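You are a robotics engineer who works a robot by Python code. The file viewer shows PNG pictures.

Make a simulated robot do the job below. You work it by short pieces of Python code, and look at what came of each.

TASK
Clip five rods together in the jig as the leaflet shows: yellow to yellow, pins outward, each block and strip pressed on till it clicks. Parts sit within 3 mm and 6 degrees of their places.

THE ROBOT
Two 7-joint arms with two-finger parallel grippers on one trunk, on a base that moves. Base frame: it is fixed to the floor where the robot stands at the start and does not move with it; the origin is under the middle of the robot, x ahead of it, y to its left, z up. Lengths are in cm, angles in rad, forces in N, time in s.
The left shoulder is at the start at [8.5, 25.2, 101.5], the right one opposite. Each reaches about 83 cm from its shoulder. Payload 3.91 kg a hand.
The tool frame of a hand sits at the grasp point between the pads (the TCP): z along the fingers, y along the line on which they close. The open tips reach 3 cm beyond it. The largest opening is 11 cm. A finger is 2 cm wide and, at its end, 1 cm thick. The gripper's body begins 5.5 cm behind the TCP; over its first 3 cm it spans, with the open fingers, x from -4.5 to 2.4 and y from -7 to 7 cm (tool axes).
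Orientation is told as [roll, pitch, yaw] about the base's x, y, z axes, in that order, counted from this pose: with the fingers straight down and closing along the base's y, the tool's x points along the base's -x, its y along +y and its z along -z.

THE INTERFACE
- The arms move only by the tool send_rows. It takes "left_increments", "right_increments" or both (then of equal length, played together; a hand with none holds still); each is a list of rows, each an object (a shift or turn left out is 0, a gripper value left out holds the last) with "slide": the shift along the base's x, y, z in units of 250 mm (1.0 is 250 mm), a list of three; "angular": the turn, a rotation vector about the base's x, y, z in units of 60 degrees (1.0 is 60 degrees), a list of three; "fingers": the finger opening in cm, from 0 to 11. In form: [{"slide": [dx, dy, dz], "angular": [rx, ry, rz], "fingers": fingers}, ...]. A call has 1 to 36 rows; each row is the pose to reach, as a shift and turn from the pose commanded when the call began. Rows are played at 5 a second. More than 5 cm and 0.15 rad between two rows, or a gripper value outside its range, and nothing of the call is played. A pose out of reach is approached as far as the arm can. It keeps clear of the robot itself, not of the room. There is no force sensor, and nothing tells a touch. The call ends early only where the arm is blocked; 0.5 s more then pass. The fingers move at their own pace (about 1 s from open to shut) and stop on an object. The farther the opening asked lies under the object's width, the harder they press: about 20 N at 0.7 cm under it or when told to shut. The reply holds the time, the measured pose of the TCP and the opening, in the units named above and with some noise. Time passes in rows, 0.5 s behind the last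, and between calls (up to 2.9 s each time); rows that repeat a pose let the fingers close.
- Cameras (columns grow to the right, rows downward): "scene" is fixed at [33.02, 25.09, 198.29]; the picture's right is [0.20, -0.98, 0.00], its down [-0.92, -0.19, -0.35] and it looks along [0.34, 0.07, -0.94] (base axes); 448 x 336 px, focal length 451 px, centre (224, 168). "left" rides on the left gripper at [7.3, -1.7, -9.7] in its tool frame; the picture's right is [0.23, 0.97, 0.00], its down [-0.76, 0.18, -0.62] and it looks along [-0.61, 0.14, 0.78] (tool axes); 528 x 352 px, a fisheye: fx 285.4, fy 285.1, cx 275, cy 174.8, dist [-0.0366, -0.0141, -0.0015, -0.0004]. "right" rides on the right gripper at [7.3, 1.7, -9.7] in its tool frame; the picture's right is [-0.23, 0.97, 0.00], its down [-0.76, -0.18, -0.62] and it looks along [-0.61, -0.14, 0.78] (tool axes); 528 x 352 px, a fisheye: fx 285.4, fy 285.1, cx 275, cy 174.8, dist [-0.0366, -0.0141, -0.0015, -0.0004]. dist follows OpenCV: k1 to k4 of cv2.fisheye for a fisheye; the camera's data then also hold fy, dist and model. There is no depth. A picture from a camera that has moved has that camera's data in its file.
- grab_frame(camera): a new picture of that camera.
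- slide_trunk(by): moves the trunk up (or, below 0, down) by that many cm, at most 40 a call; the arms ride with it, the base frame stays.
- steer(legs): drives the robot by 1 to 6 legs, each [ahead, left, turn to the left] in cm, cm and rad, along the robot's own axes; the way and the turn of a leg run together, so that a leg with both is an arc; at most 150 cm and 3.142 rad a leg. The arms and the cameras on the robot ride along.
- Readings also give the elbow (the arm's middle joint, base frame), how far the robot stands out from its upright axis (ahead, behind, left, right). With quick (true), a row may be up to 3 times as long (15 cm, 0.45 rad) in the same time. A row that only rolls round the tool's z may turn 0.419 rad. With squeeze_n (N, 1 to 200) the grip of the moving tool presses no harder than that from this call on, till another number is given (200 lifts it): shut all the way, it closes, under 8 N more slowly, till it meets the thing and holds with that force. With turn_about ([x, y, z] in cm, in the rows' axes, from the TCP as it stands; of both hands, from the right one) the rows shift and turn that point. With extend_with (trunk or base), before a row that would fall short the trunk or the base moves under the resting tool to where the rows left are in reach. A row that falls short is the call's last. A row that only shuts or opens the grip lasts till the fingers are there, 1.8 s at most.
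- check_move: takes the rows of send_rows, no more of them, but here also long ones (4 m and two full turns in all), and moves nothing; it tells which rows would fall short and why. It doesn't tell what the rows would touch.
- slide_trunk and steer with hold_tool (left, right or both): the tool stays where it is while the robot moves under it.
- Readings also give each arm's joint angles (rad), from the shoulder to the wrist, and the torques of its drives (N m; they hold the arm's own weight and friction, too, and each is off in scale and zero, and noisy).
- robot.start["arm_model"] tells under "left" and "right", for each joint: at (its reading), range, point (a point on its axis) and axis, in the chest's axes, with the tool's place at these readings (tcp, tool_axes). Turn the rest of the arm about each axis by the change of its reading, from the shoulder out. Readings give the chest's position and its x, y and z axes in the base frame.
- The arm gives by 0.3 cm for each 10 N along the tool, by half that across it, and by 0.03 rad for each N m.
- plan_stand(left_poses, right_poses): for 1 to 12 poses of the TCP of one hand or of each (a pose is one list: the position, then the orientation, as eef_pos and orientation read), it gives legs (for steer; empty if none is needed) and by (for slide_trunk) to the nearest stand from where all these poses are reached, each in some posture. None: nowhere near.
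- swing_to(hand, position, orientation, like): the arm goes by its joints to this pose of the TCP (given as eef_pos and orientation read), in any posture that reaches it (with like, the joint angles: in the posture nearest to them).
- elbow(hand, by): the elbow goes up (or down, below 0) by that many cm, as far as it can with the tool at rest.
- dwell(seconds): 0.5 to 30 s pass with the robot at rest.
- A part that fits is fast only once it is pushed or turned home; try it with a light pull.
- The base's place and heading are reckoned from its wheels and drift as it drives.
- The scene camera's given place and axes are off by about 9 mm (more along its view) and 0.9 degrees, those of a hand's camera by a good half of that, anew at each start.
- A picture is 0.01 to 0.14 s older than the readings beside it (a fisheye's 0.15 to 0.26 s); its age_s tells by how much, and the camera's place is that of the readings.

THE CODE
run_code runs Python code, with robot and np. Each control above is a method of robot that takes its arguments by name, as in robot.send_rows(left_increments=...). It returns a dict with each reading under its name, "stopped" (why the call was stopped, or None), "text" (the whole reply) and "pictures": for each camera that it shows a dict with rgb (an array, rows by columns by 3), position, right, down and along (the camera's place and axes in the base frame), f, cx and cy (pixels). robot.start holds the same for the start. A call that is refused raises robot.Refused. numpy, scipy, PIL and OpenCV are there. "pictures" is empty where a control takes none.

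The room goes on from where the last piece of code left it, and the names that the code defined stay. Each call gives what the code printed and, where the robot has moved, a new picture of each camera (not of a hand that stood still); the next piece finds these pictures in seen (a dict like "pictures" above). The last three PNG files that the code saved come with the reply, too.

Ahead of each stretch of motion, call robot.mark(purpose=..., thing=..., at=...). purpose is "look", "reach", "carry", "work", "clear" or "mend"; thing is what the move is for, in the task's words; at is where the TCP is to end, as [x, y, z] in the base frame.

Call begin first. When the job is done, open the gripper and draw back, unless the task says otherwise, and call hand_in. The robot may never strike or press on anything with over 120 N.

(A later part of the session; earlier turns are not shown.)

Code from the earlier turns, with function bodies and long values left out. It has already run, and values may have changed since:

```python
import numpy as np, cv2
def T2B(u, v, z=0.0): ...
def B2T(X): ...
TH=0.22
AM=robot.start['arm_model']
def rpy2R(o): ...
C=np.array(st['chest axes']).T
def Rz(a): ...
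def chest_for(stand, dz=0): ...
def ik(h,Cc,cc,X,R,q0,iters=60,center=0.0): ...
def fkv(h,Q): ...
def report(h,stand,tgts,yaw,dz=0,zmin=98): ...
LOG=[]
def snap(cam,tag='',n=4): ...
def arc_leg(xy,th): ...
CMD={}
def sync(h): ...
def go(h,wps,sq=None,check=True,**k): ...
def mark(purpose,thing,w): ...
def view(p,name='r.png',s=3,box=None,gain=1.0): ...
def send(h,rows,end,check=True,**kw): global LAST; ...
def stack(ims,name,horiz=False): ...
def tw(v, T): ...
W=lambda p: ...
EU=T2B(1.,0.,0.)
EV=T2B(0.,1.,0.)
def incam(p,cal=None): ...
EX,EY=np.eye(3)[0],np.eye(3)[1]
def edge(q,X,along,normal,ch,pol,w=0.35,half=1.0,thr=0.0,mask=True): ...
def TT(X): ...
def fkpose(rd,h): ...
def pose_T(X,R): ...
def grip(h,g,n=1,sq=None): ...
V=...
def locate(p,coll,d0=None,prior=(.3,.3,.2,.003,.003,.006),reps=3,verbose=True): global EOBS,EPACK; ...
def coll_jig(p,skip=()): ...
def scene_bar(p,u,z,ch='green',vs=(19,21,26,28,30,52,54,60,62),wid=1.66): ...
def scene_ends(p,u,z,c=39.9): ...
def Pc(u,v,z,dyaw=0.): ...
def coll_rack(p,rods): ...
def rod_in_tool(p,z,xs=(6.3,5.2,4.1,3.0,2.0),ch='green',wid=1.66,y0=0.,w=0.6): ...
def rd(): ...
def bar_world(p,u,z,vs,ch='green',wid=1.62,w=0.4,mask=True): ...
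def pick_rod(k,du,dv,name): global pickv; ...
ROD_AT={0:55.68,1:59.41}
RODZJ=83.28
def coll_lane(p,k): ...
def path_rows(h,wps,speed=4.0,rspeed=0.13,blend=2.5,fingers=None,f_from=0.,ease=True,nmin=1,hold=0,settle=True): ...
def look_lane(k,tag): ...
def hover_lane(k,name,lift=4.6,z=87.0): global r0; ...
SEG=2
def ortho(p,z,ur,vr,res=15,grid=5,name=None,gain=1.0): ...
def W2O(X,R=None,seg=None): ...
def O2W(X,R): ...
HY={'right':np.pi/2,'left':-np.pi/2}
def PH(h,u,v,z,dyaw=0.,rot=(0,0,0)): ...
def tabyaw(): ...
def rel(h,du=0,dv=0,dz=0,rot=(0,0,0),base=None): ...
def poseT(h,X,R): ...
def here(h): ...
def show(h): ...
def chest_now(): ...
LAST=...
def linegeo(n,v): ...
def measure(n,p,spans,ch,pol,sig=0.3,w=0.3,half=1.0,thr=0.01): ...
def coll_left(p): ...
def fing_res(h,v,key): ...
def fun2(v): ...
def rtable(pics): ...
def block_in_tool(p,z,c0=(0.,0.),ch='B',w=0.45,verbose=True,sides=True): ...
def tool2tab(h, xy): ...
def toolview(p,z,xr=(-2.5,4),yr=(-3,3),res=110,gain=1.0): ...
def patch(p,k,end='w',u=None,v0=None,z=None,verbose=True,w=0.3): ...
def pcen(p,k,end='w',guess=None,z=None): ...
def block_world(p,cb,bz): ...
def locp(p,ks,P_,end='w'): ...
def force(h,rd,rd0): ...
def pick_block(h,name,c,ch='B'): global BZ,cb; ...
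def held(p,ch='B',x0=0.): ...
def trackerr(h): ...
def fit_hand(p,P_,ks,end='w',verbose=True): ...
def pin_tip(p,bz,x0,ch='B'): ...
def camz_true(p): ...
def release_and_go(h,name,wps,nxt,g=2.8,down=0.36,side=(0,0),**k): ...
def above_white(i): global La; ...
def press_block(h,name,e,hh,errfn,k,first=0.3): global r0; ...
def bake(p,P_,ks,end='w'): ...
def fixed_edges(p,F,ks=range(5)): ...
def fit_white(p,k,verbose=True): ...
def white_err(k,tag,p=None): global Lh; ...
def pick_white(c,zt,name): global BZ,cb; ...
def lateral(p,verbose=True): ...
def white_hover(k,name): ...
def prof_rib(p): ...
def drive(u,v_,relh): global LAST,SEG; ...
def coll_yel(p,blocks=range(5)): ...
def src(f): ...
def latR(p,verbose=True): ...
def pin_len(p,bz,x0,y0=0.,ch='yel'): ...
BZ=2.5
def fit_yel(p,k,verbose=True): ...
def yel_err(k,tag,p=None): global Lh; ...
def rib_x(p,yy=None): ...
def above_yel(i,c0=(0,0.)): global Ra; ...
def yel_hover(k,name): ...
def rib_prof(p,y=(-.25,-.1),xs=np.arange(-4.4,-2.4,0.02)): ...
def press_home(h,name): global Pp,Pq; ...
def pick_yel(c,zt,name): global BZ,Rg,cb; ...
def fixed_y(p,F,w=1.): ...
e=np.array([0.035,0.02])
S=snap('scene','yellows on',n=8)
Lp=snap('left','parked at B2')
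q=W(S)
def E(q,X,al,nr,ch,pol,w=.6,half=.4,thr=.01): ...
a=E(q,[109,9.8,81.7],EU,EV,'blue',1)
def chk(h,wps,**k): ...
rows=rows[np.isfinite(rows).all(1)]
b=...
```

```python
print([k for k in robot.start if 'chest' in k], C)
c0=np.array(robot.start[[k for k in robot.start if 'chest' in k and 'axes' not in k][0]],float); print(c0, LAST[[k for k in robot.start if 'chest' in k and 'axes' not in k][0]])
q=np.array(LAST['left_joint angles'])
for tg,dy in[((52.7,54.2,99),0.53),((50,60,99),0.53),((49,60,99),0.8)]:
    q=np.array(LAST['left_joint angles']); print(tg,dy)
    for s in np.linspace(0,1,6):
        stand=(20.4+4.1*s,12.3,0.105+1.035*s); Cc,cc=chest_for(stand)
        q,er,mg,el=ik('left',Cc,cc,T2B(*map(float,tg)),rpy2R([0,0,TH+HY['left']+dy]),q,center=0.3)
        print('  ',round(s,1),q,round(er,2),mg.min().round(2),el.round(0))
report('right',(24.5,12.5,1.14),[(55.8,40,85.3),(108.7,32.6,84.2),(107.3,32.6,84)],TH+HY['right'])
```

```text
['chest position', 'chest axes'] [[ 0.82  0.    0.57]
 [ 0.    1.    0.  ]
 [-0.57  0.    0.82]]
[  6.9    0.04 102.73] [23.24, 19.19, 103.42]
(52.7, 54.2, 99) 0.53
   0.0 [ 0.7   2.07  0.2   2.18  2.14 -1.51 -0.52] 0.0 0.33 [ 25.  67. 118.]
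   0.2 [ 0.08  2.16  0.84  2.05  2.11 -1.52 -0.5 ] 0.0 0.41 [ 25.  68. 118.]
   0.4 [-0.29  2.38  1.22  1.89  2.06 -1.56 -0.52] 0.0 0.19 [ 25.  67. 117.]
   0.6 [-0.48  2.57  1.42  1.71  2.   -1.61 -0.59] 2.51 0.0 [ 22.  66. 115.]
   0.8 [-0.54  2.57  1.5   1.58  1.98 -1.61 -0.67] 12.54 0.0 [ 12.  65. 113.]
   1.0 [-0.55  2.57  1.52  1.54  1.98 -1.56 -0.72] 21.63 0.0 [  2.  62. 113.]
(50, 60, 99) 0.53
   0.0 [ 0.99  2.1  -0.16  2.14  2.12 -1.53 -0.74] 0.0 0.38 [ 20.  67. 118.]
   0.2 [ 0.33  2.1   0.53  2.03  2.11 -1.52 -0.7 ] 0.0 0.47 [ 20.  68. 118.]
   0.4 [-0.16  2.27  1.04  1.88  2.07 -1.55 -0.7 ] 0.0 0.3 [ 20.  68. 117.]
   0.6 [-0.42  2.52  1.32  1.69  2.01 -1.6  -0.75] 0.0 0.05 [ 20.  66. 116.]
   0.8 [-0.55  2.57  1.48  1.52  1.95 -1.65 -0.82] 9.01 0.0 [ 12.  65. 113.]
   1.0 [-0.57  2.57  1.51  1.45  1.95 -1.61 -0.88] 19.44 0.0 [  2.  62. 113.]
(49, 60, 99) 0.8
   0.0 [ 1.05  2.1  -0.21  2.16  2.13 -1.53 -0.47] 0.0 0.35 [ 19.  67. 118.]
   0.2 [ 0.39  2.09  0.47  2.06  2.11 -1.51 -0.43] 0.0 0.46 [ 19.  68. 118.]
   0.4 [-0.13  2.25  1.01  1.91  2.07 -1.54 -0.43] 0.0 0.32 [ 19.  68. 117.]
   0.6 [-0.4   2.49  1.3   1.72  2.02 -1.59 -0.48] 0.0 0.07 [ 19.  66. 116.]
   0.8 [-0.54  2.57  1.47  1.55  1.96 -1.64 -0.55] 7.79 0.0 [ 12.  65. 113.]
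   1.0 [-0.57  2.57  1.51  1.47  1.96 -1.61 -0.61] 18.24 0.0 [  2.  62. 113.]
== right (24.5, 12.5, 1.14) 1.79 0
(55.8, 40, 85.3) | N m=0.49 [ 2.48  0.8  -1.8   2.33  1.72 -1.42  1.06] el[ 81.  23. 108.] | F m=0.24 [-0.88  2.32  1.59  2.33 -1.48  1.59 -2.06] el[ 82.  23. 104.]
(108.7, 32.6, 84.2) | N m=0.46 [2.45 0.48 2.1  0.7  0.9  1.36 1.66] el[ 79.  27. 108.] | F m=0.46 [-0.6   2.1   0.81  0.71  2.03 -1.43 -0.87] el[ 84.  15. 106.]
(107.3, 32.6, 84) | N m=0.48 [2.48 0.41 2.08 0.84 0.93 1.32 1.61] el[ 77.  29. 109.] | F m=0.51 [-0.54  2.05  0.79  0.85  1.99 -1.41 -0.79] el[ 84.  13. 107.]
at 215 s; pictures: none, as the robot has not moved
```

```python
SS=[p for p in LOG if p['seg']==1 and p['cam']=='scene']; print([(p['id'],p['tag']) for p in SS])
sel=[p for p in SS if p['id'] in(13,31,53)]
stack([ortho(W(p),84,(50,76),(8,72),res=18,grid=5) for p in sel],'a.png')
view(LOG[52],'b.png',2,gain=1.2); view(LOG[12],'c.png',2,gain=1.2)
```

```text
[(3, 'standA'), (9, 'above rod1'), (13, 'hover lane1'), (15, 'lane1 low'), (17, 'lane1 seat'), (19, 'rod1 placed'), (22, 'hover lane2'), (24, 'lane2 low'), (26, 'lane2 seat'), (28, 'rod2 placed'), (31, 'hover lane3'), (33, 'seat lane3'), (35, 'seat lane3'), (38, 'rod3 placed'), (41, 'hover lane4'), (43, 'seat lane4'), (45, 'rod4 placed'), (48, 'dragged rod5'), (50, 'rod5 slid'), (53, 'hover lane5'), (55, 'seat lane5'), (57, 'rods done')]
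at 215 s; pictures: a.png, b.png, c.png
```

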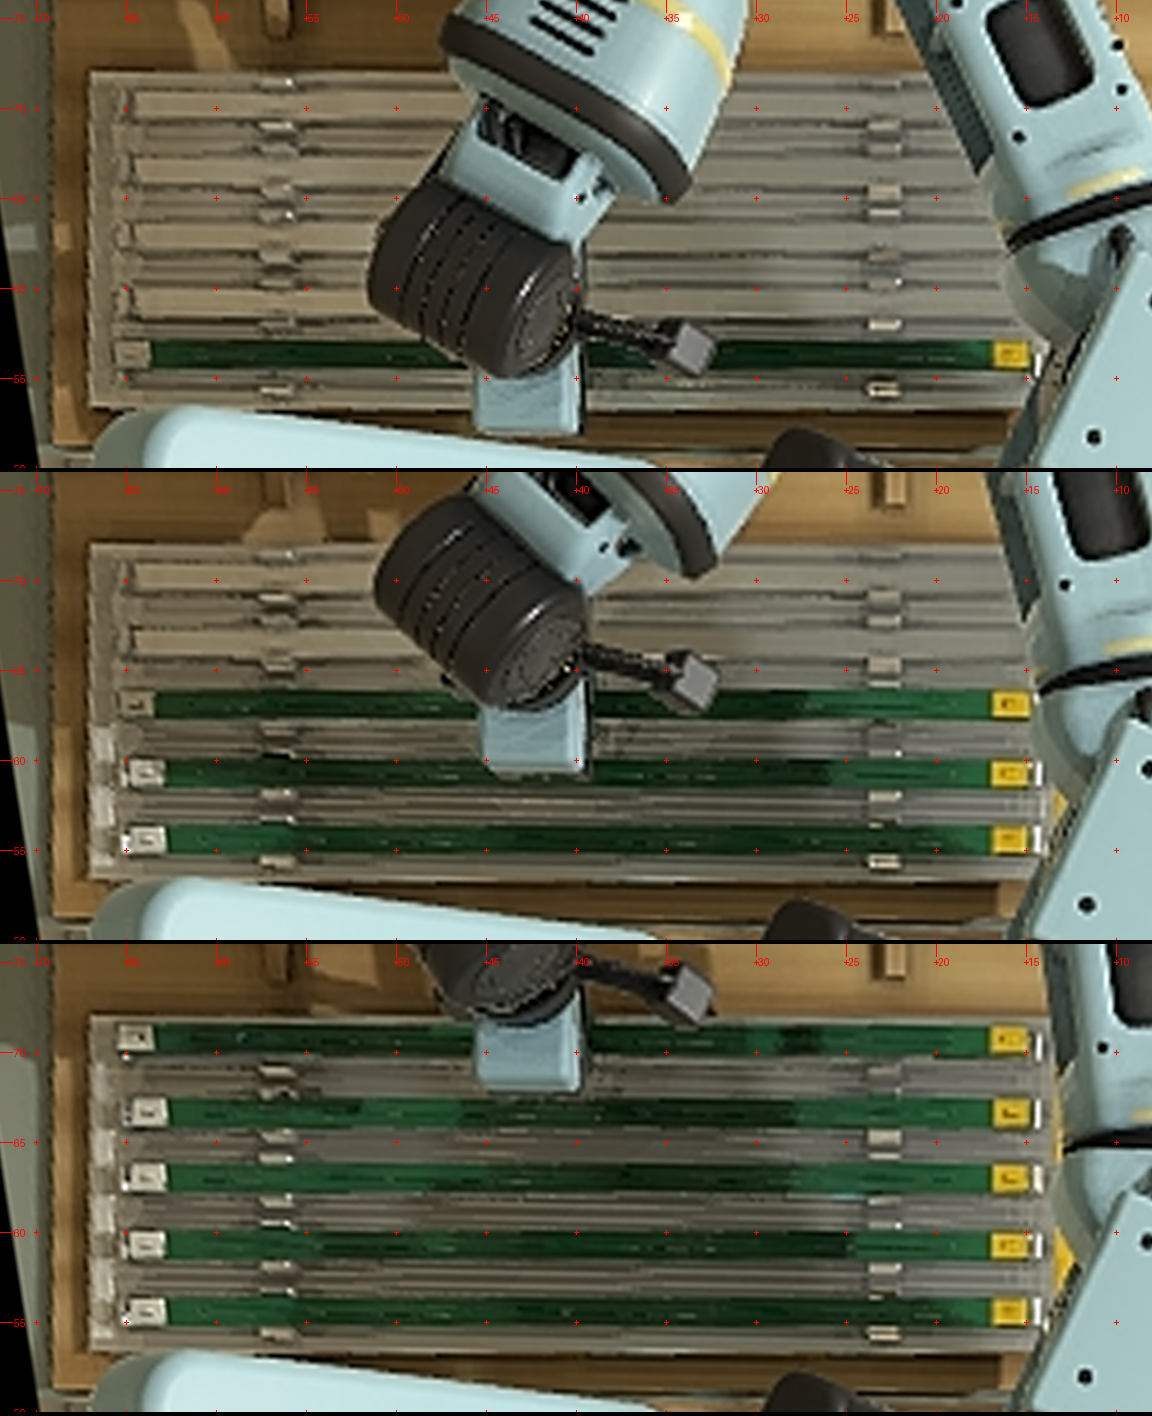

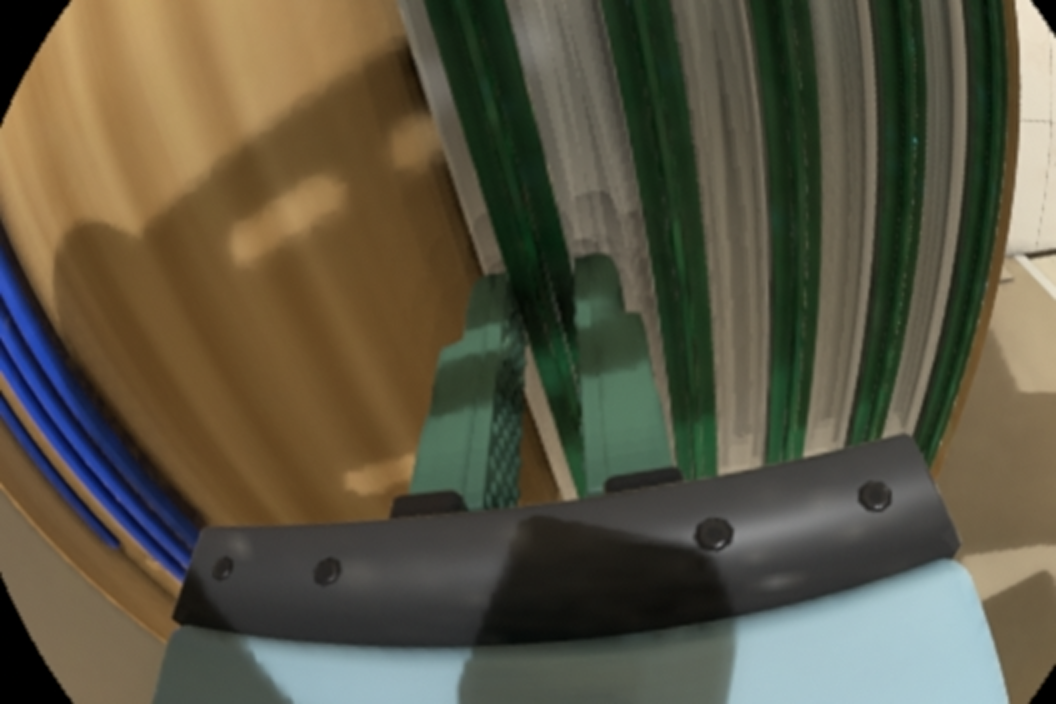

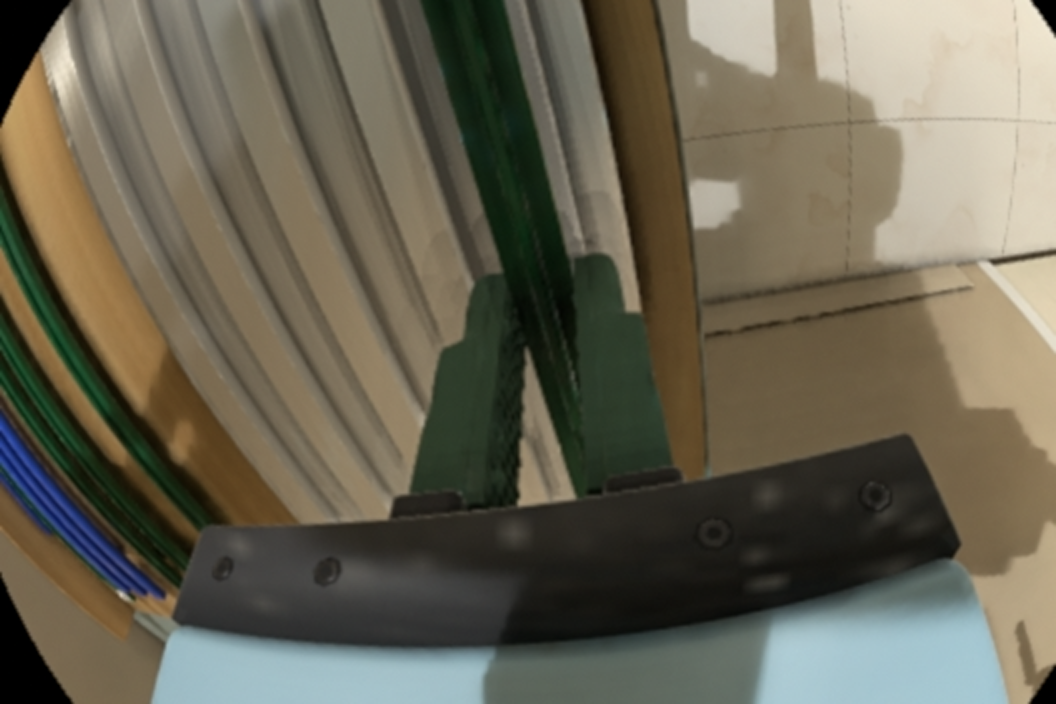

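```python
w=PH('right',82.85,-11.17,86.7,dyaw=-0.010)
p=release_and_go('right','yellow block 5',[rel('right',-1.0,1.0,3.8,base=w),w],'blue strip 1',down=0.55,side=(0,-0.03))
toolview(p,BZ,xr=(-5,3.5),yr=(-2.5,2.5),res=100,gain=1.4).save('a.png')
Ra=snap('right','above strip1'); zt=pose_T(*W(Ra)['toolw'])[0][2]-81.6; print(pose_T(*W(Ra)['toolw']))
r=rod_in_tool(Ra,zt,xs=(7,5.5,4,2.5,1,-.5,-2,-3.5),ch='blue',wid=1.4); print(r,np.polyfit(r[:,0],r[:,1],1))
toolview(Ra,zt,xr=(-6,9),yr=(-3,3),res=60,gain=1.2).save('b.png')
```

```text
t=216.1 right T=[55.87 15.89 86.58] rot=[ 4. -1.  9.] err=[0.04 0.16 0.05] gap=1.29 q=[ 2.19  0.26 -1.48  2.11  1.63 -1.64  0.38] el=[ 65. -13. 103.] tq=[16.48, 0.6, 6.04, -1.05, 0.05, -0.43, 0.05]
t=216.6 right T=[55.99 15.75 86.42] rot=[ 4. -1.  8.] err=[ 0.16  0.02 -0.11] gap=2.78 q=[ 2.18  0.26 -1.48  2.11  1.63 -1.64  0.38] el=[ 65. -12. 103.] tq=[17.18, 0.09, 7.36, -0.67, 0.12, -0.15, 0.01]
t=219.9 right T=[ 82.79 -11.1   86.71] rot=[ 3. -4. -6.] err=[-0.06  0.07  0.01] gap=2.78 q=[ 2.13  0.8  -1.41  1.48  1.53 -1.7  -0.78] el=[ 60. -29. 102.] tq=[20.31, -0.37, 7.46, -1.11, -0.1, -0.02, -0.03]
(array([ 82.74, -11.09,  86.64]), array([ 4.85, -3.72, -6.45]))
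[[ 7.    0.14  1.38]
 [ 5.5   0.14  1.38]
 [ 4.    0.13  1.38]
 [ 2.5   0.13  1.38]
 [ 1.    0.13  1.38]
 [-0.5   0.12  1.38]
 [-2.    0.13  1.4 ]
 [-3.5   0.15  1.44]] [0.   0.13]
at 220 s; pictures: scene, right, a.png, b.png
```

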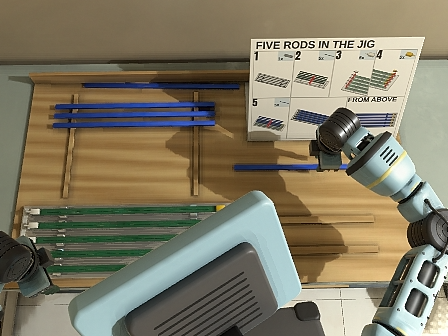

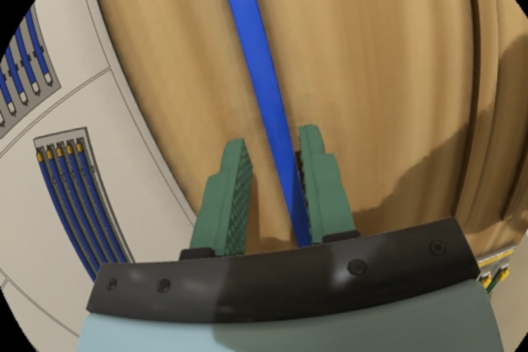

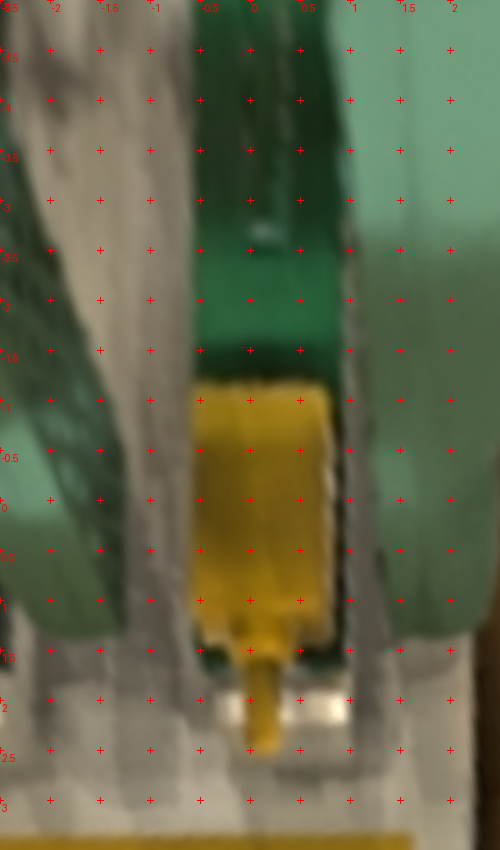

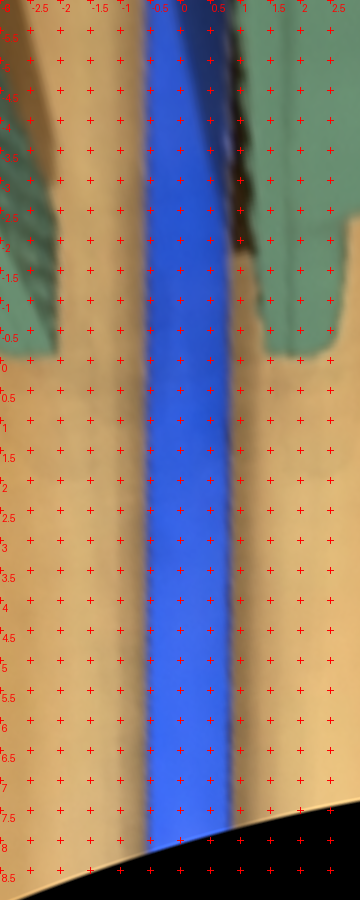

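```python
d=tool2tab('right',(0,0.13-0.04))
go('right',[rel('right',d[0],-0.05,84.2-86.68)],speed=1.2,settle=False)
grip('right',0.)
Rg=snap('right','strip1 gripped'); Sg=snap('scene','strip1 gripped',n=8); print(pose_T(*W(Rg)['toolw']))
zt=pose_T(*W(Rg)['toolw'])[0][2]-81.65
r=rod_in_tool(Rg,zt,xs=(7,6,5,4,3,2),ch='blue',wid=1.4); print(r,np.polyfit(r[:,0],r[:,1],1))
q=W(Rg); print([round(E(q,[u,-17,81.7],EV,EU,'lin',1,.5,1.),3) for u in(66.75,58.75)],E(q,[82.2,-17,80.93],EV,EU,'blue',1,.5,1.))
q=W(Ra); print([round(E(q,[u,-17,81.7],EV,EU,'lin',1,.5,1.),3) for u in(66.75,58.75)],E(q,[82.2,-17,80.93],EV,EU,'blue',1,.5,1.))
toolview(Rg,zt,xr=(-6,9),yr=(-3,3),res=60,gain=1.2).save('b.png')
```

```text
t=221.1 right T=[ 82.67 -11.12  84.12] rot=[ 3. -4. -6.] err=[-0.09  0.1  -0.1 ] gap=2.78 q=[ 2.09  0.8  -1.42  1.48  1.5  -1.65 -0.78] el=[ 60. -30. 101.] tq=[19.31, 0.37, 7.43, -0.31, -0.09, 0.03, 0.03]
t=221.9 right T=[ 82.68 -11.12  84.11] rot=[ 3. -4. -6.] err=[-0.08  0.1  -0.11] gap=1.28 q=[ 2.09  0.8  -1.42  1.48  1.5  -1.65 -0.78] el=[ 60. -30. 101.] tq=[19.99, -0.14, 7.35, -0.21, -0.01, -0.03, 0.01]
(array([ 82.72, -11.17,  84.17]), array([ 3.84, -3.94, -6.3 ]))
[[7.   0.02 1.39]
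 [6.   0.02 1.39]
 [5.   0.02 1.39]
 [4.   0.02 1.39]
 [3.   0.02 1.39]
 [2.   0.02 1.39]] [0.   0.01]
[nan, nan] 82.04341073340257
[np.float64(66.73), nan] 81.94315905136474
at 222 s; pictures: scene, right, b.png
```

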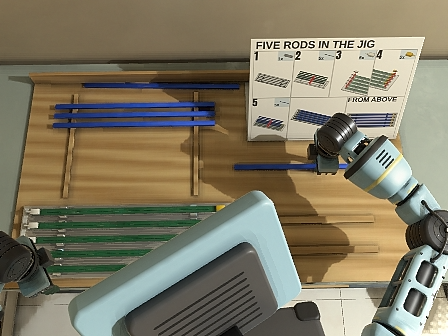

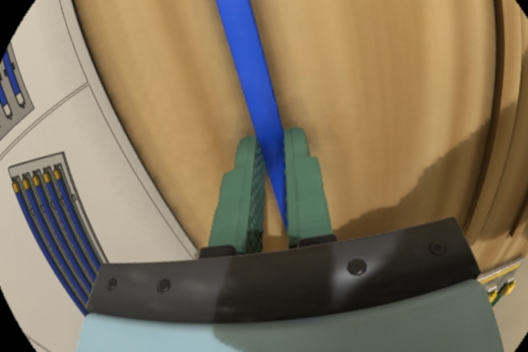

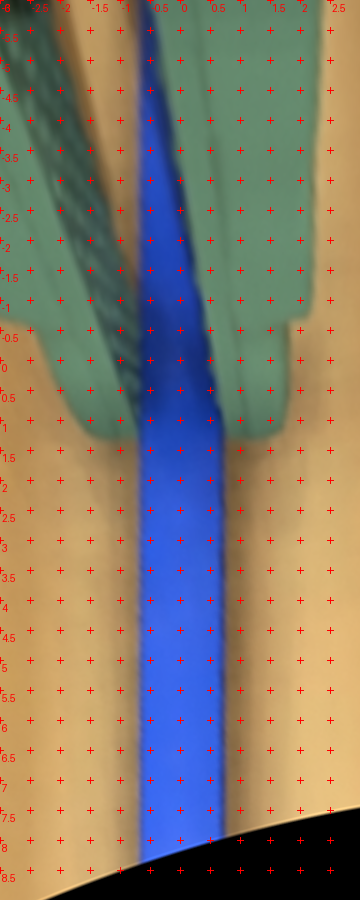

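```python
SZ=2.5; ROT0=pose_T(*W(Rg)['toolw'])[1][:2]/1000
x,y,h=LAST['robot x, y, heading']; relnow=h-tabyaw(); bnow=TT(O2W(np.array([x,y,0.]),np.eye(3))[0]); da=1.14-relnow; print(bnow,relnow,da)
pre=bnow+Rz(-da)@(np.array([70.3,40,0])-[24.2,12.3,0]); print(pre)
w=PH('right',pre[0],pre[1],92.5,dyaw=-da)
mark('carry','blue strip 1',PH('right',70.5,40,85.8+0.7))
go('right',[rel('right',0,0,4.5),PH('right',79,-11.5,92,dyaw=-0.15),w],speed=4.0,blend=2.5,settle=False)
drive(24.2,12.3,1.14)
Rd=snap('right','at A with strip1'); Sd=snap('scene','at A with strip1',n=8)
view(Rd,'a.png',2); ortho(W(Sd),84,(50,112),(5,72),res=16,grid=5,name='b.png')
```

```text
[20.37 12.3   0.  ] 0.10967142819923031 1.0303285718007695
[ 67.84 -12.97   0.  ]
t=224.6 right T=[ 67.68 -12.92  92.56] rot=[    3.    -7. -1026.] err=[-0.16  0.05  0.06] gap=1.28 q=[ 2.21  1.12 -1.33  2.09  1.72 -1.8   0.56] el=[ 52. -37. 104.] tq=[13.89, -0.45, 6.92, -2.01, -0.03, -0.08, 0.01]
[3.248426520120337, -2.3460247181640486, 1.0303285718007698]
{'stopped': None, 'time_s': 227.7, 'robot x, y, heading': [20.82, 17.77, 1.371]}
t=227.7 left T=[ 5.44 61.78 99.02] rot=[  -1.    1. 1552.] err=[0. 0. 0.] gap=6.98 q=[ 0.56  1.94  0.38  2.19  2.06 -1.61 -0.44] el=[-22.  46. 116.] tq=[5.53, 13.6, 8.16, -3.92, 0.13, 0.07, -0.02]
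t=227.7 right T=[70.62 39.64 92.47] rot=[ 5. -3. -3.] err=[0. 0. 0.] gap=1.28 q=[ 2.21  1.12 -1.33  2.09  1.72 -1.8   0.55] el=[ 84.  14. 104.] tq=[13.27, -0.06, 7.45, -1.39, 0.0, 0.08, 0.01]
at 228 s; pictures: scene, right, left, a.png, b.png
```

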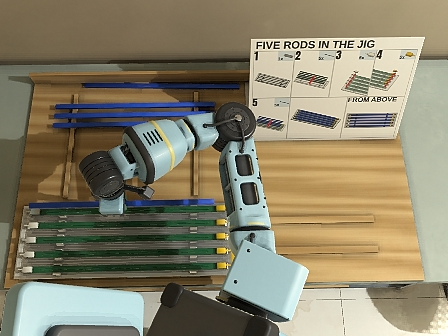

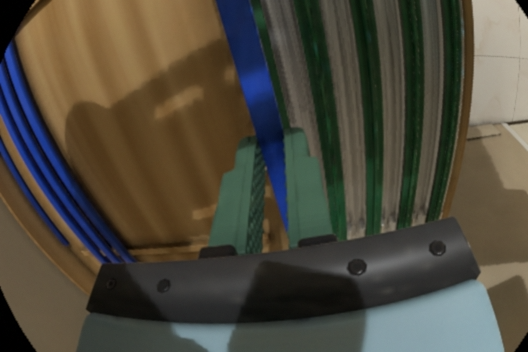

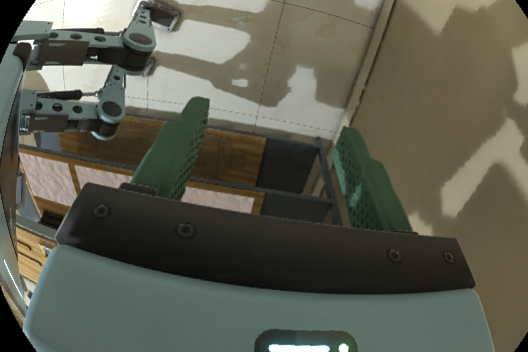

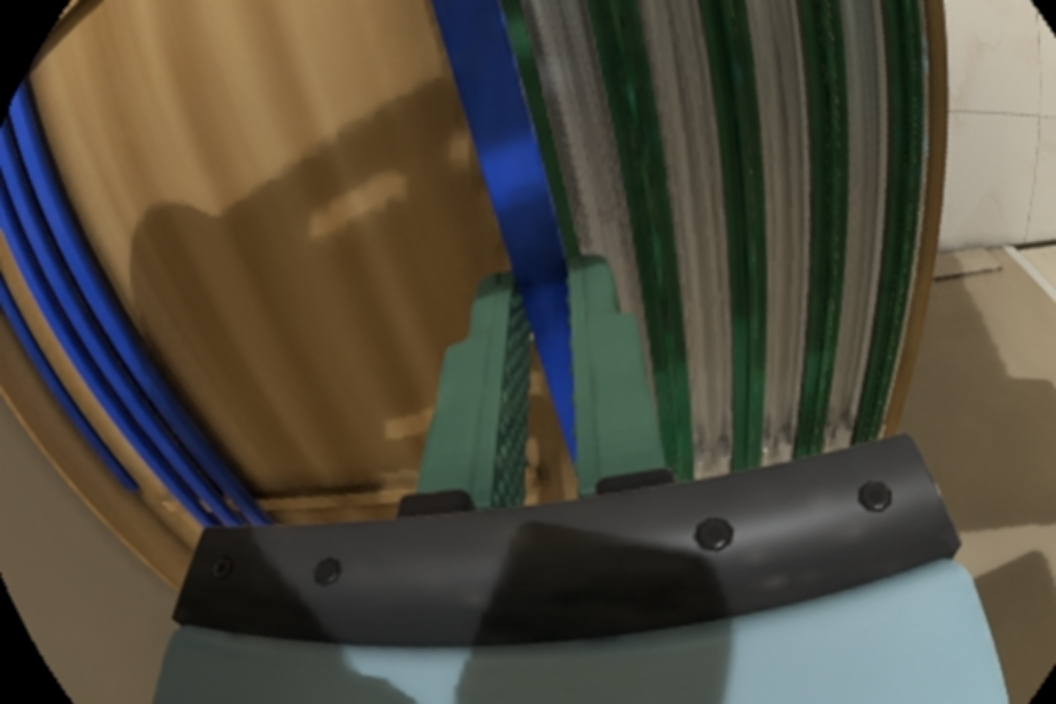

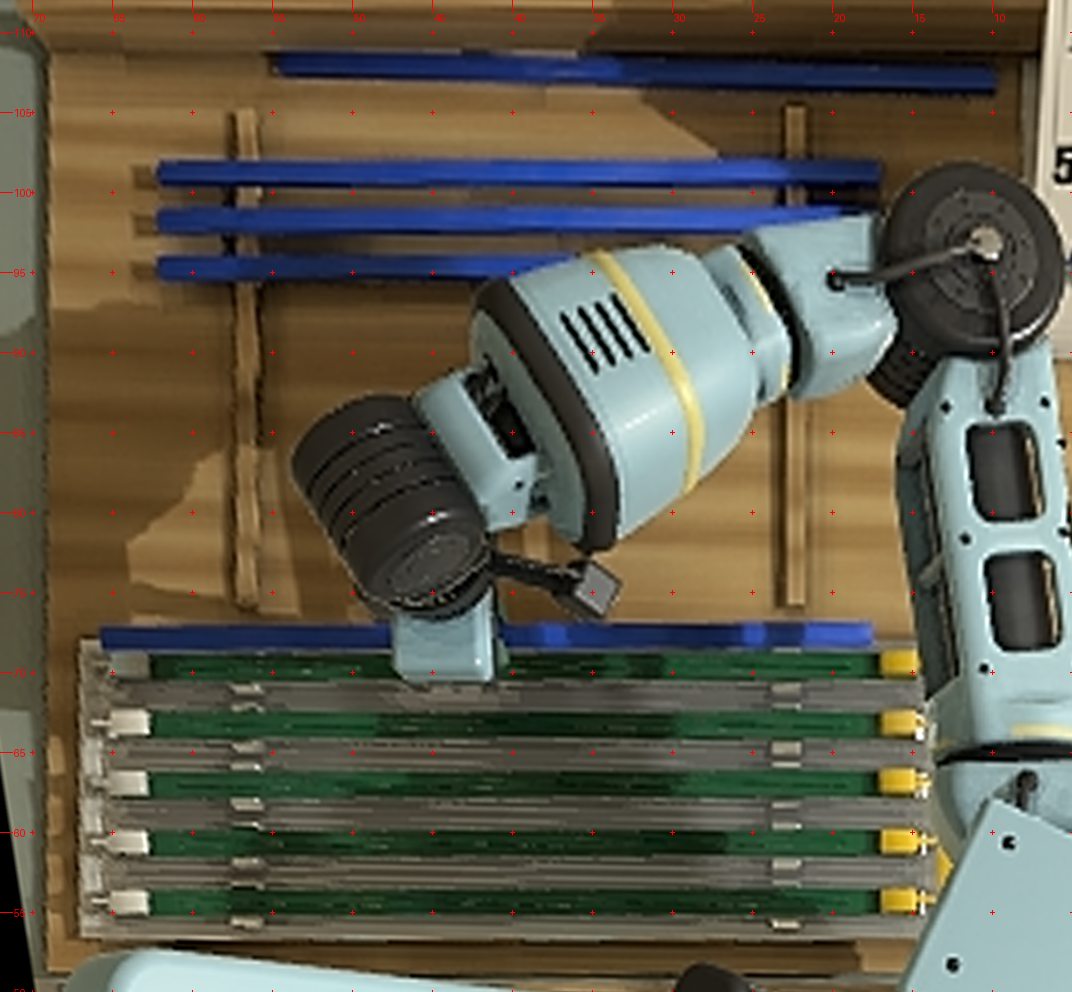

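```python
def fitline(vs,us,v0=40):
    vs=np.array(vs,float); us=np.array(us,float); ok=np.isfinite(us)
    if ok.sum()<2: return np.array([np.nan,np.nan,0,np.nan])
    for it in range(3):
        c=np.polyfit(vs[ok]-v0,us[ok],1); r=us-np.polyval(c,vs-v0); s=max(0.02,1.5*np.median(np.abs(r[ok]))); ok=np.isfinite(us)&(np.abs(r)<2.5*s)
    return np.array([c[1],c[0]*1000,ok.sum(),np.std(r[ok])])
def hand_rods(p,us,z=RODZJ,ch='green',wid=1.6,w=0.45,verbose=True):
    q=W(p); cam=TT(q['position']); vs=cam[1]+np.arange(0,20,1.5); out={}
    for k,u in us.items():
        for s,n in((-1,'N'),(1,'F')):
            r=[edge(q,tw(V,[u+s*wid/2,v_,z]),EV,EU,ch,-s,w,0.7,0.02) for v_ in vs]
            out[k,n]=fitline(vs,[u+s*wid/2+e[1] if e else np.nan for e in r])
        if verbose: print(k,'N',out[k,'N'].round(3).tolist(),'F',out[k,'F'].round(3).tolist())
    return out
def scene_line(p,u,z,ch,wid,vs=np.r_[19:22:1.5,25:38:1.5,47:55:1.5,59:62:1.5],slope=0.,dz=0.):
    q=W(p); o=[]
    for s in(-1,1):
        r=[edge(q,tw(V,[u+slope*(v_-40)+s*wid/2,v_,z+dz*(v_-40)]),EV,EU,ch,-s,0.45,0.75,0.02) for v_ in vs]
        o.append(fitline(vs,[u+slope*(v_-40)+s*wid/2+e[1] if e else np.nan for v_,e in zip(vs,r)]))
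    return np.array(o)
print(TT(W(Rd)['position']),pose_T(*W(Rd)['toolw']))
hr=hand_rods(Rd,{k:ROD_AT[k] for k in range(5)},w=0.7)
for k in range(5): print(k,scene_line(Sd,ROD_AT[k],RODZJ,'green',1.66).round(3).tolist())
zs=92.47-SZ
print('strip',scene_line(Sd,70.5,zs,'blue',1.5).round(3).tolist())
q=W(Sd); a=E(q,[70.5,17.4,zs],EU,EV,'blue',1); b=E(q,[70.5,63.2,zs],EU,EV,'blue',-1); print(a,b,b-a,(a+b)/2)
for k in range(5): print(k,round(E(q,[ROD_AT[k],17.0,84.08],EU,EV,'R',-1),3),round(E(q,[ROD_AT[k],63,83.28],EU,EV,'R',1),3))
r=rod_in_tool(Rd,SZ,xs=(7,6,5,4,3,2),ch='blue',wid=1.4); print(r.round(3).tolist(),np.polyfit(r[:,0],r[:,1],1)*1000)
r=rod_in_tool(Rg,SZ,xs=(7,6,5,4,3,2),ch='blue',wid=1.4); print(r.round(3).tolist(),np.polyfit(r[:,0],r[:,1],1)*1000)
```

```text
[ 68.67  31.42 102.5 ] (array([70.67, 39.66, 92.46]), array([ 4.73, -2.14, -3.05]))
0 N [55.19, 10.192, 12.0, 0.004] F [nan, nan, 0.0, nan]
1 N [58.918, 10.903, 12.0, 0.004] F [nan, nan, 0.0, nan]
2 N [62.611, 10.698, 12.0, 0.006] F [64.272, 12.457, 9.0, 0.009]
3 N [66.328, 12.957, 12.0, 0.006] F [67.929, 14.162, 7.0, 0.004]
4 N [70.047, 16.052, 5.0, 0.009] F [nan, nan, 0.0, nan]
0 [[54.956, -0.606, 17.0, 0.033], [56.531, -2.227, 18.0, 0.027]]
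1 [[58.665, -0.085, 18.0, 0.048], [60.267, -1.451, 18.0, 0.036]]
2 [[62.348, -2.476, 18.0, 0.072], [63.97, -1.457, 19.0, 0.045]]
3 [[66.057, 2.738, 18.0, 0.057], [67.693, 0.75, 19.0, 0.039]]
4 [[69.734, -1.52, 17.0, 0.062], [71.384, -4.497, 14.0, 0.052]]
strip [[69.65, -1.464, 9.0, 0.133], [71.184, -5.819, 16.0, 0.027]]
17.38295780349288 63.17035978282855 45.78740197933567 40.27665879316071
0 16.977 63.075
1 16.965 63.053
2 17.051 63.097
3 16.899 62.995
4 16.987 62.996
[[7.0, 0.016, 1.369], [6.0, 0.017, 1.376], [4.0, 0.037, 1.42], [2.0, 0.02, 1.381]] [-1.62 30.27]
[[7.0, 0.029, 1.391], [6.0, 0.024, 1.386], [5.0, 0.023, 1.385], [4.0, 0.023, 1.386], [3.0, 0.022, 1.385], [2.0, 0.018, 1.383]] [ 1.69 15.49]
at 228 s; pictures: none, as the robot has not moved
```

```python
def reodo(p,du,dv,dyaw):
    """shift the present stand's odometry so that picture p's tool moves by du,dv and turns by dyaw"""
    X0=W(p)['toolw'][0].copy(); key='odo%d'%SEG; V[key]=V[key].copy(); V[key][2]+=dyaw
    X1=W(p)['toolw'][0]; V[key][:2]+=(X0-X1+Rz(TH+V['phi'][0])@np.array([du,dv,0]))[:2]
reodo(Rd,-0.29,0.62,0.0115); print(pose_T(*W(Rd)['toolw']))
hr=hand_rods(Rd,{k:ROD_AT[k] for k in range(5)})
print('cmd',poseT('right',*O2W(*CMD['right'])))
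ST=0.7
w=PH('right',70.57,40.0,RODZJ+ST+SZ+0.05+1.15,dyaw=0.0032,rot=(0.003,-0.002,0))
go('right',[w],speed=2.2,hold=1)
Rh=snap('right','strip1 hover'); Sh=snap('scene','strip1 hover',n=8); print(pose_T(*W(Rh)['toolw']))
hr=hand_rods(Rh,{k:ROD_AT[k] for k in range(5)})
toolview(Rh,SZ+ST+1.15,xr=(-6,9),yr=(-3,7),res=60,gain=1.5).save('a.png')
ortho(W(Sh),84.08,(62,75),(12,68),res=24,grid=2,name='b.png',gain=1.3)
```

```text
(array([70.38, 40.28, 92.46]), array([ 4.75, -2.11,  8.45]))
0 N [54.898, -1.249, 12.0, 0.004] F [nan, nan, 0.0, nan]
1 N [58.625, -0.622, 12.0, 0.004] F [nan, nan, 0.0, nan]
2 N [62.318, -0.807, 12.0, 0.006] F [63.976, 0.432, 8.0, 0.005]
3 N [66.034, 1.458, 12.0, 0.007] F [67.634, 2.625, 7.0, 0.003]
4 N [69.751, 4.921, 5.0, 0.009] F [nan, nan, 0.0, nan]
cmd (array([70.33, 40.26, 92.47]), array([ 5.01, -2.98,  8.37]))
t=229.1 right T=[70.43 40.   87.58] rot=[ 5. -3.  8.] err=[-0.14 -0.   -0.1 ] gap=1.28 q=[ 2.11  1.14 -1.37  2.12  1.62 -1.71  0.54] el=[ 84.  13. 102.] tq=[14.06, -0.12, 7.6, -1.35, -0.05, -0.07, 0.02]
(array([70.54, 39.97, 87.55]), array([ 4.3 , -2.14,  8.21]))
0 N [54.792, -3.464, 9.0, 0.007] F [56.404, -5.009, 9.0, 0.074]
1 N [58.499, -1.255, 10.0, 0.005] F [60.068, -0.646, 6.0, 0.027]
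2 N [62.188, -2.055, 10.0, 0.004] F [nan, nan, 0.0, nan]
3 N [65.901, 1.273, 8.0, 0.006] F [67.504, -0.851, 4.0, 0.002]
4 N [69.636, 2.003, 4.0, 0.003] F [71.583, -6.882, 4.0, 0.0]
at 229 s; pictures: scene, right, a.png, b.png
```

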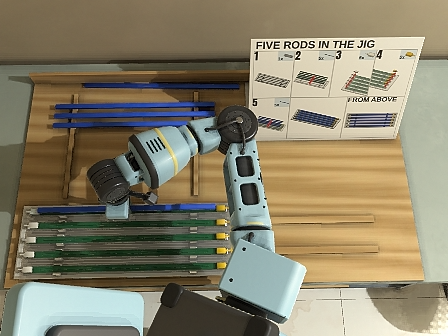

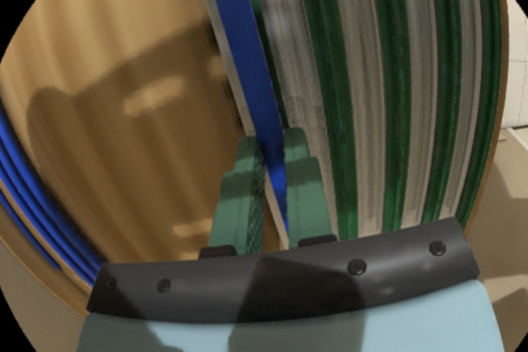

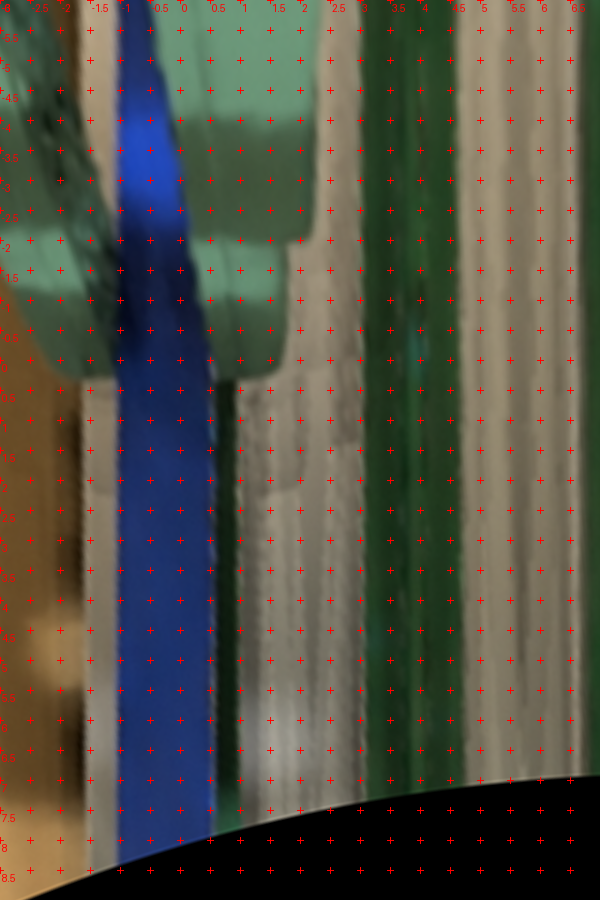

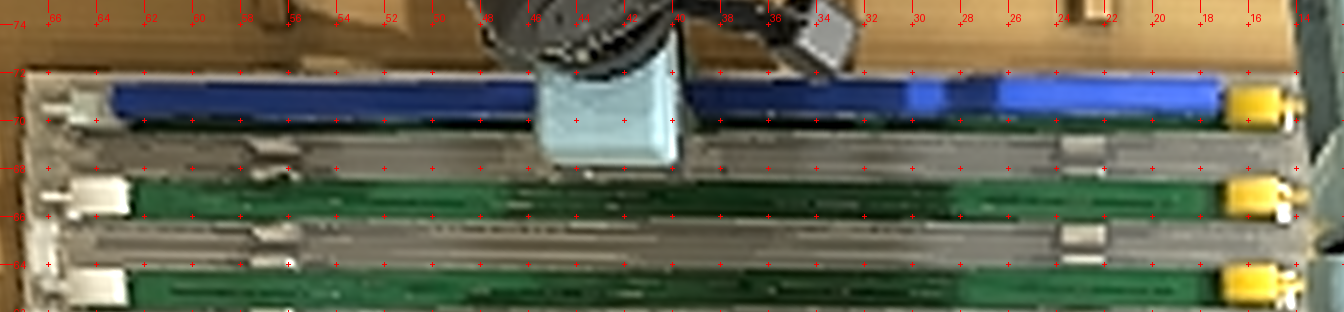

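```python
zs=87.55-0.05-SZ
print('strip',scene_line(Sh,70.6,zs,'blue',1.5).round(3).tolist())
for k in range(5): print(k,scene_line(Sh,ROD_AT[k],RODZJ,'green',1.66).round(3).tolist())
q=W(Sh); a=E(q,[70.6,17.2,zs],EU,EV,'blue',1); b=E(q,[70.6,63.0,zs],EU,EV,'blue',-1); print(a,b,b-a,(a+b)/2)
print(E(q,[70.5,17.0,84.08],EU,EV,'R',-1))
r=rod_in_tool(Rh,SZ,xs=(7,6,5,4,3,2),ch='blue',wid=1.4); print(r.round(3).tolist(),np.polyfit(r[:,0],r[:,1],1)*1000)
# far edge of the strip and near edge of the rod in the tool frame
qi=incam(Rh); xs_=np.arange(-5,8,1.)
print('strip far',[round(-.7+e[1],3) if (e:=edge(qi,np.array([x,-.7,SZ]),EX,EY,'blue',1,.3,.5,.02,mask=False)) else None for x in xs_])
print('rod near',[round(.9+e[1],3) if (e:=edge(qi,np.array([x,.9,87.5-RODZJ]),EX,EY,'lin',1,.3,.5,.02,mask=False)) else None for x in xs_])
print('rod4 near',[round(4.6+e[1],3) if (e:=edge(qi,np.array([x,4.6,87.5-RODZJ]),EX,EY,'green',-1,.3,.5,.02,mask=False)) else None for x in xs_])
for p in LOG:
    if p['cam']=='right' and p['seg']==1 and p['id']>=8: print(p['id'],p['tag'],pose_T(*W(p)['toolw'])[1].round(1),p['read']['right_joint angles'][6],p['read']['right_joint torques'][6])
```

```text
strip [[69.683, -18.458, 12.0, 0.328], [71.43, -9.348, 17.0, 0.073]]
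0 [[54.954, -0.373, 17.0, 0.034], [56.531, -2.221, 18.0, 0.027]]
1 [[58.666, -0.181, 18.0, 0.049], [60.266, -1.606, 18.0, 0.033]]
2 [[62.34, -2.926, 18.0, 0.07], [63.971, -1.342, 19.0, 0.045]]
3 [[66.057, 2.577, 18.0, 0.055], [67.684, 0.753, 19.0, 0.036]]
4 [[69.743, -0.411, 17.0, 0.054], [71.847, -2.754, 6.0, 0.04]]
17.108665546819786 62.98727897822047 45.87861343140069 40.04797226252013
16.866944434559098
Traceback (most recent call last):
  File "code132", line 6, in <module>
    r=rod_in_tool(Rh,SZ,xs=(7,6,5,4,3,2),ch='blue',wid=1.4); print(r.round(3).tolist(),np.polyfit(r[:,0],r[:,1],1)*1000)
                                                                                                  ~^^^^^
IndexError: too many indices for array: array is 1-dimensional, but 2 were indexed
at 229 s; pictures: none, as the robot has not moved
```

```python
qi=incam(Rh); xs_=np.arange(-5,8,1.)
print('strip far',[round(-.7+e[1],3) if (e:=edge(qi,np.array([x,-.7,SZ]),EX,EY,'blue',1,.3,.5,.02,mask=False)) else None for x in xs_])
print('strip far g',[round(-.7+e[1],3) if (e:=edge(incam(Rg),np.array([x,-.7,SZ]),EX,EY,'blue',1,.3,.5,.02,mask=False)) else None for x in xs_])
print('rod near',[round(.9+e[1],3) if (e:=edge(qi,np.array([x,.9,87.5-RODZJ]),EX,EY,'lin',1,.3,.5,.02,mask=False)) else None for x in xs_])
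print('rod4 near',[round(4.6+e[1],3) if (e:=edge(qi,np.array([x,4.6,87.5-RODZJ]),EX,EY,'green',-1,.3,.5,.02,mask=False)) else None for x in xs_])
for p in LOG:
    if p['cam']=='right' and p['seg']==1 and p['id']>=8: print(p['id'],p['tag'],pose_T(*W(p)['toolw'])[1].round(1),p['read']['right_joint angles'][6],p['read']['right_joint torques'][6])
q=W(Sh); vs=np.arange(18,62.5,1.)
print([round(E(q,[71.4,v_,zs],EV,EU,'BR',-1,.5,.5),2) for v_ in vs])
print([round(E(q,[69.8,v_,zs-.7],EV,EU,'BR',1,.5,.5),2) for v_ in vs])
view(Sh,'a.png',6,box=(10,190,240,240),gain=1.4)
```

```text
strip far [np.float64(-0.668), np.float64(-0.664), np.float64(-0.666), np.float64(-0.665), np.float64(-0.651), np.float64(-0.667), np.float64(-0.676), np.float64(-0.664), np.float64(-0.667), np.float64(-0.668), np.float64(-0.666), np.float64(-0.665), np.float64(-0.667)]
strip far g [np.float64(-0.677), np.float64(-0.677), np.float64(-0.675), np.float64(-0.669), np.float64(-0.664), np.float64(-0.66), np.float64(-0.672), np.float64(-0.674), np.float64(-0.671), np.float64(-0.671), np.float64(-0.67), np.float64(-0.669), np.float64(-0.666)]
rod near [None, None, None, None, np.float64(0.932), np.float64(0.979), np.float64(0.942), np.float64(0.938), np.float64(0.945), np.float64(0.948), np.float64(0.958), np.float64(0.972), np.float64(0.991)]
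rod4 near [np.float64(4.585), np.float64(4.593), np.float64(4.597), np.float64(4.616), np.float64(4.619), np.float64(4.641), np.float64(4.654), np.float64(4.661), np.float64(4.66), np.float64(4.667), np.float64(4.695), np.float64(4.702), None]
8 above rod1 [ 0.9 -0.1 -3.3] 0.36 0.06
10 at rod1 open [ 1.5 -0.1 -4.3] 0.361 0.09
11 rod1 gripped [ 0.  -0.3  1.3] 0.356 0.1
12 hover lane1 [0.5 2.1 3. ] 1.065 -0.03
14 lane1 low [1.3 2.8 3.6] 1.082 0.04
16 lane1 seat [0.5 2.8 3.9] 1.084 0.01
18 above rod2 [ 0.2 -1.4  2.3] 0.229 0.03
20 rod2 gripped [ 0.4  0.6 -0.7] 0.241 0.01
21 hover lane2 [0.7 2.6 1. ] 0.946 0.0
23 lane2 low [-4.8  2.7  1.7] 0.948 -0.01
25 lane2 seat [4.6 1.7 0.7] 0.949 0.06
27 above rod3 [ 4.  -0.8 -2.1] 0.026 0.08
29 rod3 gripped [ 3.8 -0.5 -0.6] 0.024 -0.01
30 hover lane3 [3.1 1.2 1. ] 0.827 0.02
32 seat lane3 [ 5.5 -4.4  0.7] 0.822 -0.04
34 seat lane3 [4.3 0.4 1. ] 0.819 -0.05
36 rod3 released [ 2.1 -0.4 -1.6] 0.82 0.03
37 above rod4 [ 2.5  0.6 -1.8] -0.101 0.02
39 rod4 gripped [ 3.5 -1.8 -0.7] -0.099 0.0
40 hover lane4 [3.3 0.6 1.9] 0.686 0.0
42 seat lane4 [ 2.7 -5.3 -1.4] 0.691 -0.05
44 above rod5 [-0.9 -0.1 -0.9] -0.667 0.04
46 touch rod5 [ 0.1 -1.6 -1. ] -0.661 0.02
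47 dragged rod5 [-0.5  2.4 -0.3] -0.728 0.07
49 astride rod5 [-1.2  0.5 -2.4] -0.712 -0.04
51 rod5 gripped [-0.5  1.3 -2. ] -0.712 0.05
52 hover lane5 [ 0.3 10.5 -1. ] 0.56 -0.02
54 seat lane5 [ 0.6  1.7 -0.8] 0.56 0.11
56 rods done [ 2.5  1.6 -2.2] 0.565 0.07
[np.float64(71.58), np.float64(71.58), np.float64(71.58), np.float64(71.56), np.float64(71.56), np.float64(71.57), np.float64(71.58), np.float64(71.56), np.float64(71.57), np.float64(71.6), np.float64(71.54), np.float64(71.51), np.float64(71.52), np.float64(71.51), np.float64(71.52), np.float64(71.42), np.float64(71.34), np.float64(71.45), np.float64(71.44), np.float64(71.44), np.float64(71.47), np.float64(71.48), nan, nan, np.float64(71.57), np.float64(71.42), np.float64(71.62), np.float64(71.56), np.float64(71.37), np.float64(71.42), np.float64(71.4), np.float64(71.4), np.float64(71.4), np.float64(71.37), np.float64(71.37), np.float64(71.38), np.float64(71.37), np.float64(71.35), np.float64(71.31), np.float64(71.32), np.float64(71.35), np.float64(71.34), np.float64(71.32), np.float64(71.34), np.float64(71.31)]
[np.float64(70.24), np.float64(70.25), nan, nan, nan, nan, nan, nan, np.float64(70.25), np.float64(70.26), np.float64(70.24), np.float64(70.22), np.float64(70.18), np.float64(70.16), np.float64(70.24), np.float64(70.24), np.float64(70.21), np.float64(70.26), np.float64(70.26), np.float64(70.2), np.float64(70.13), np.float64(70.24), nan, nan, nan, nan, nan, nan, np.float64(70.17), np.float64(70.0), np.float64(69.93), np.float64(69.93), np.float64(69.98), np.float64(69.98), np.float64(70.0), np.float64(70.01), np.float64(69.99), np.float64(69.93), np.float64(69.92), np.float64(69.99), np.float64(70.15), np.float64(70.2), np.float64(70.21), np.float64(70.17), np.float64(70.13)]
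at 229 s; pictures: a.png
```

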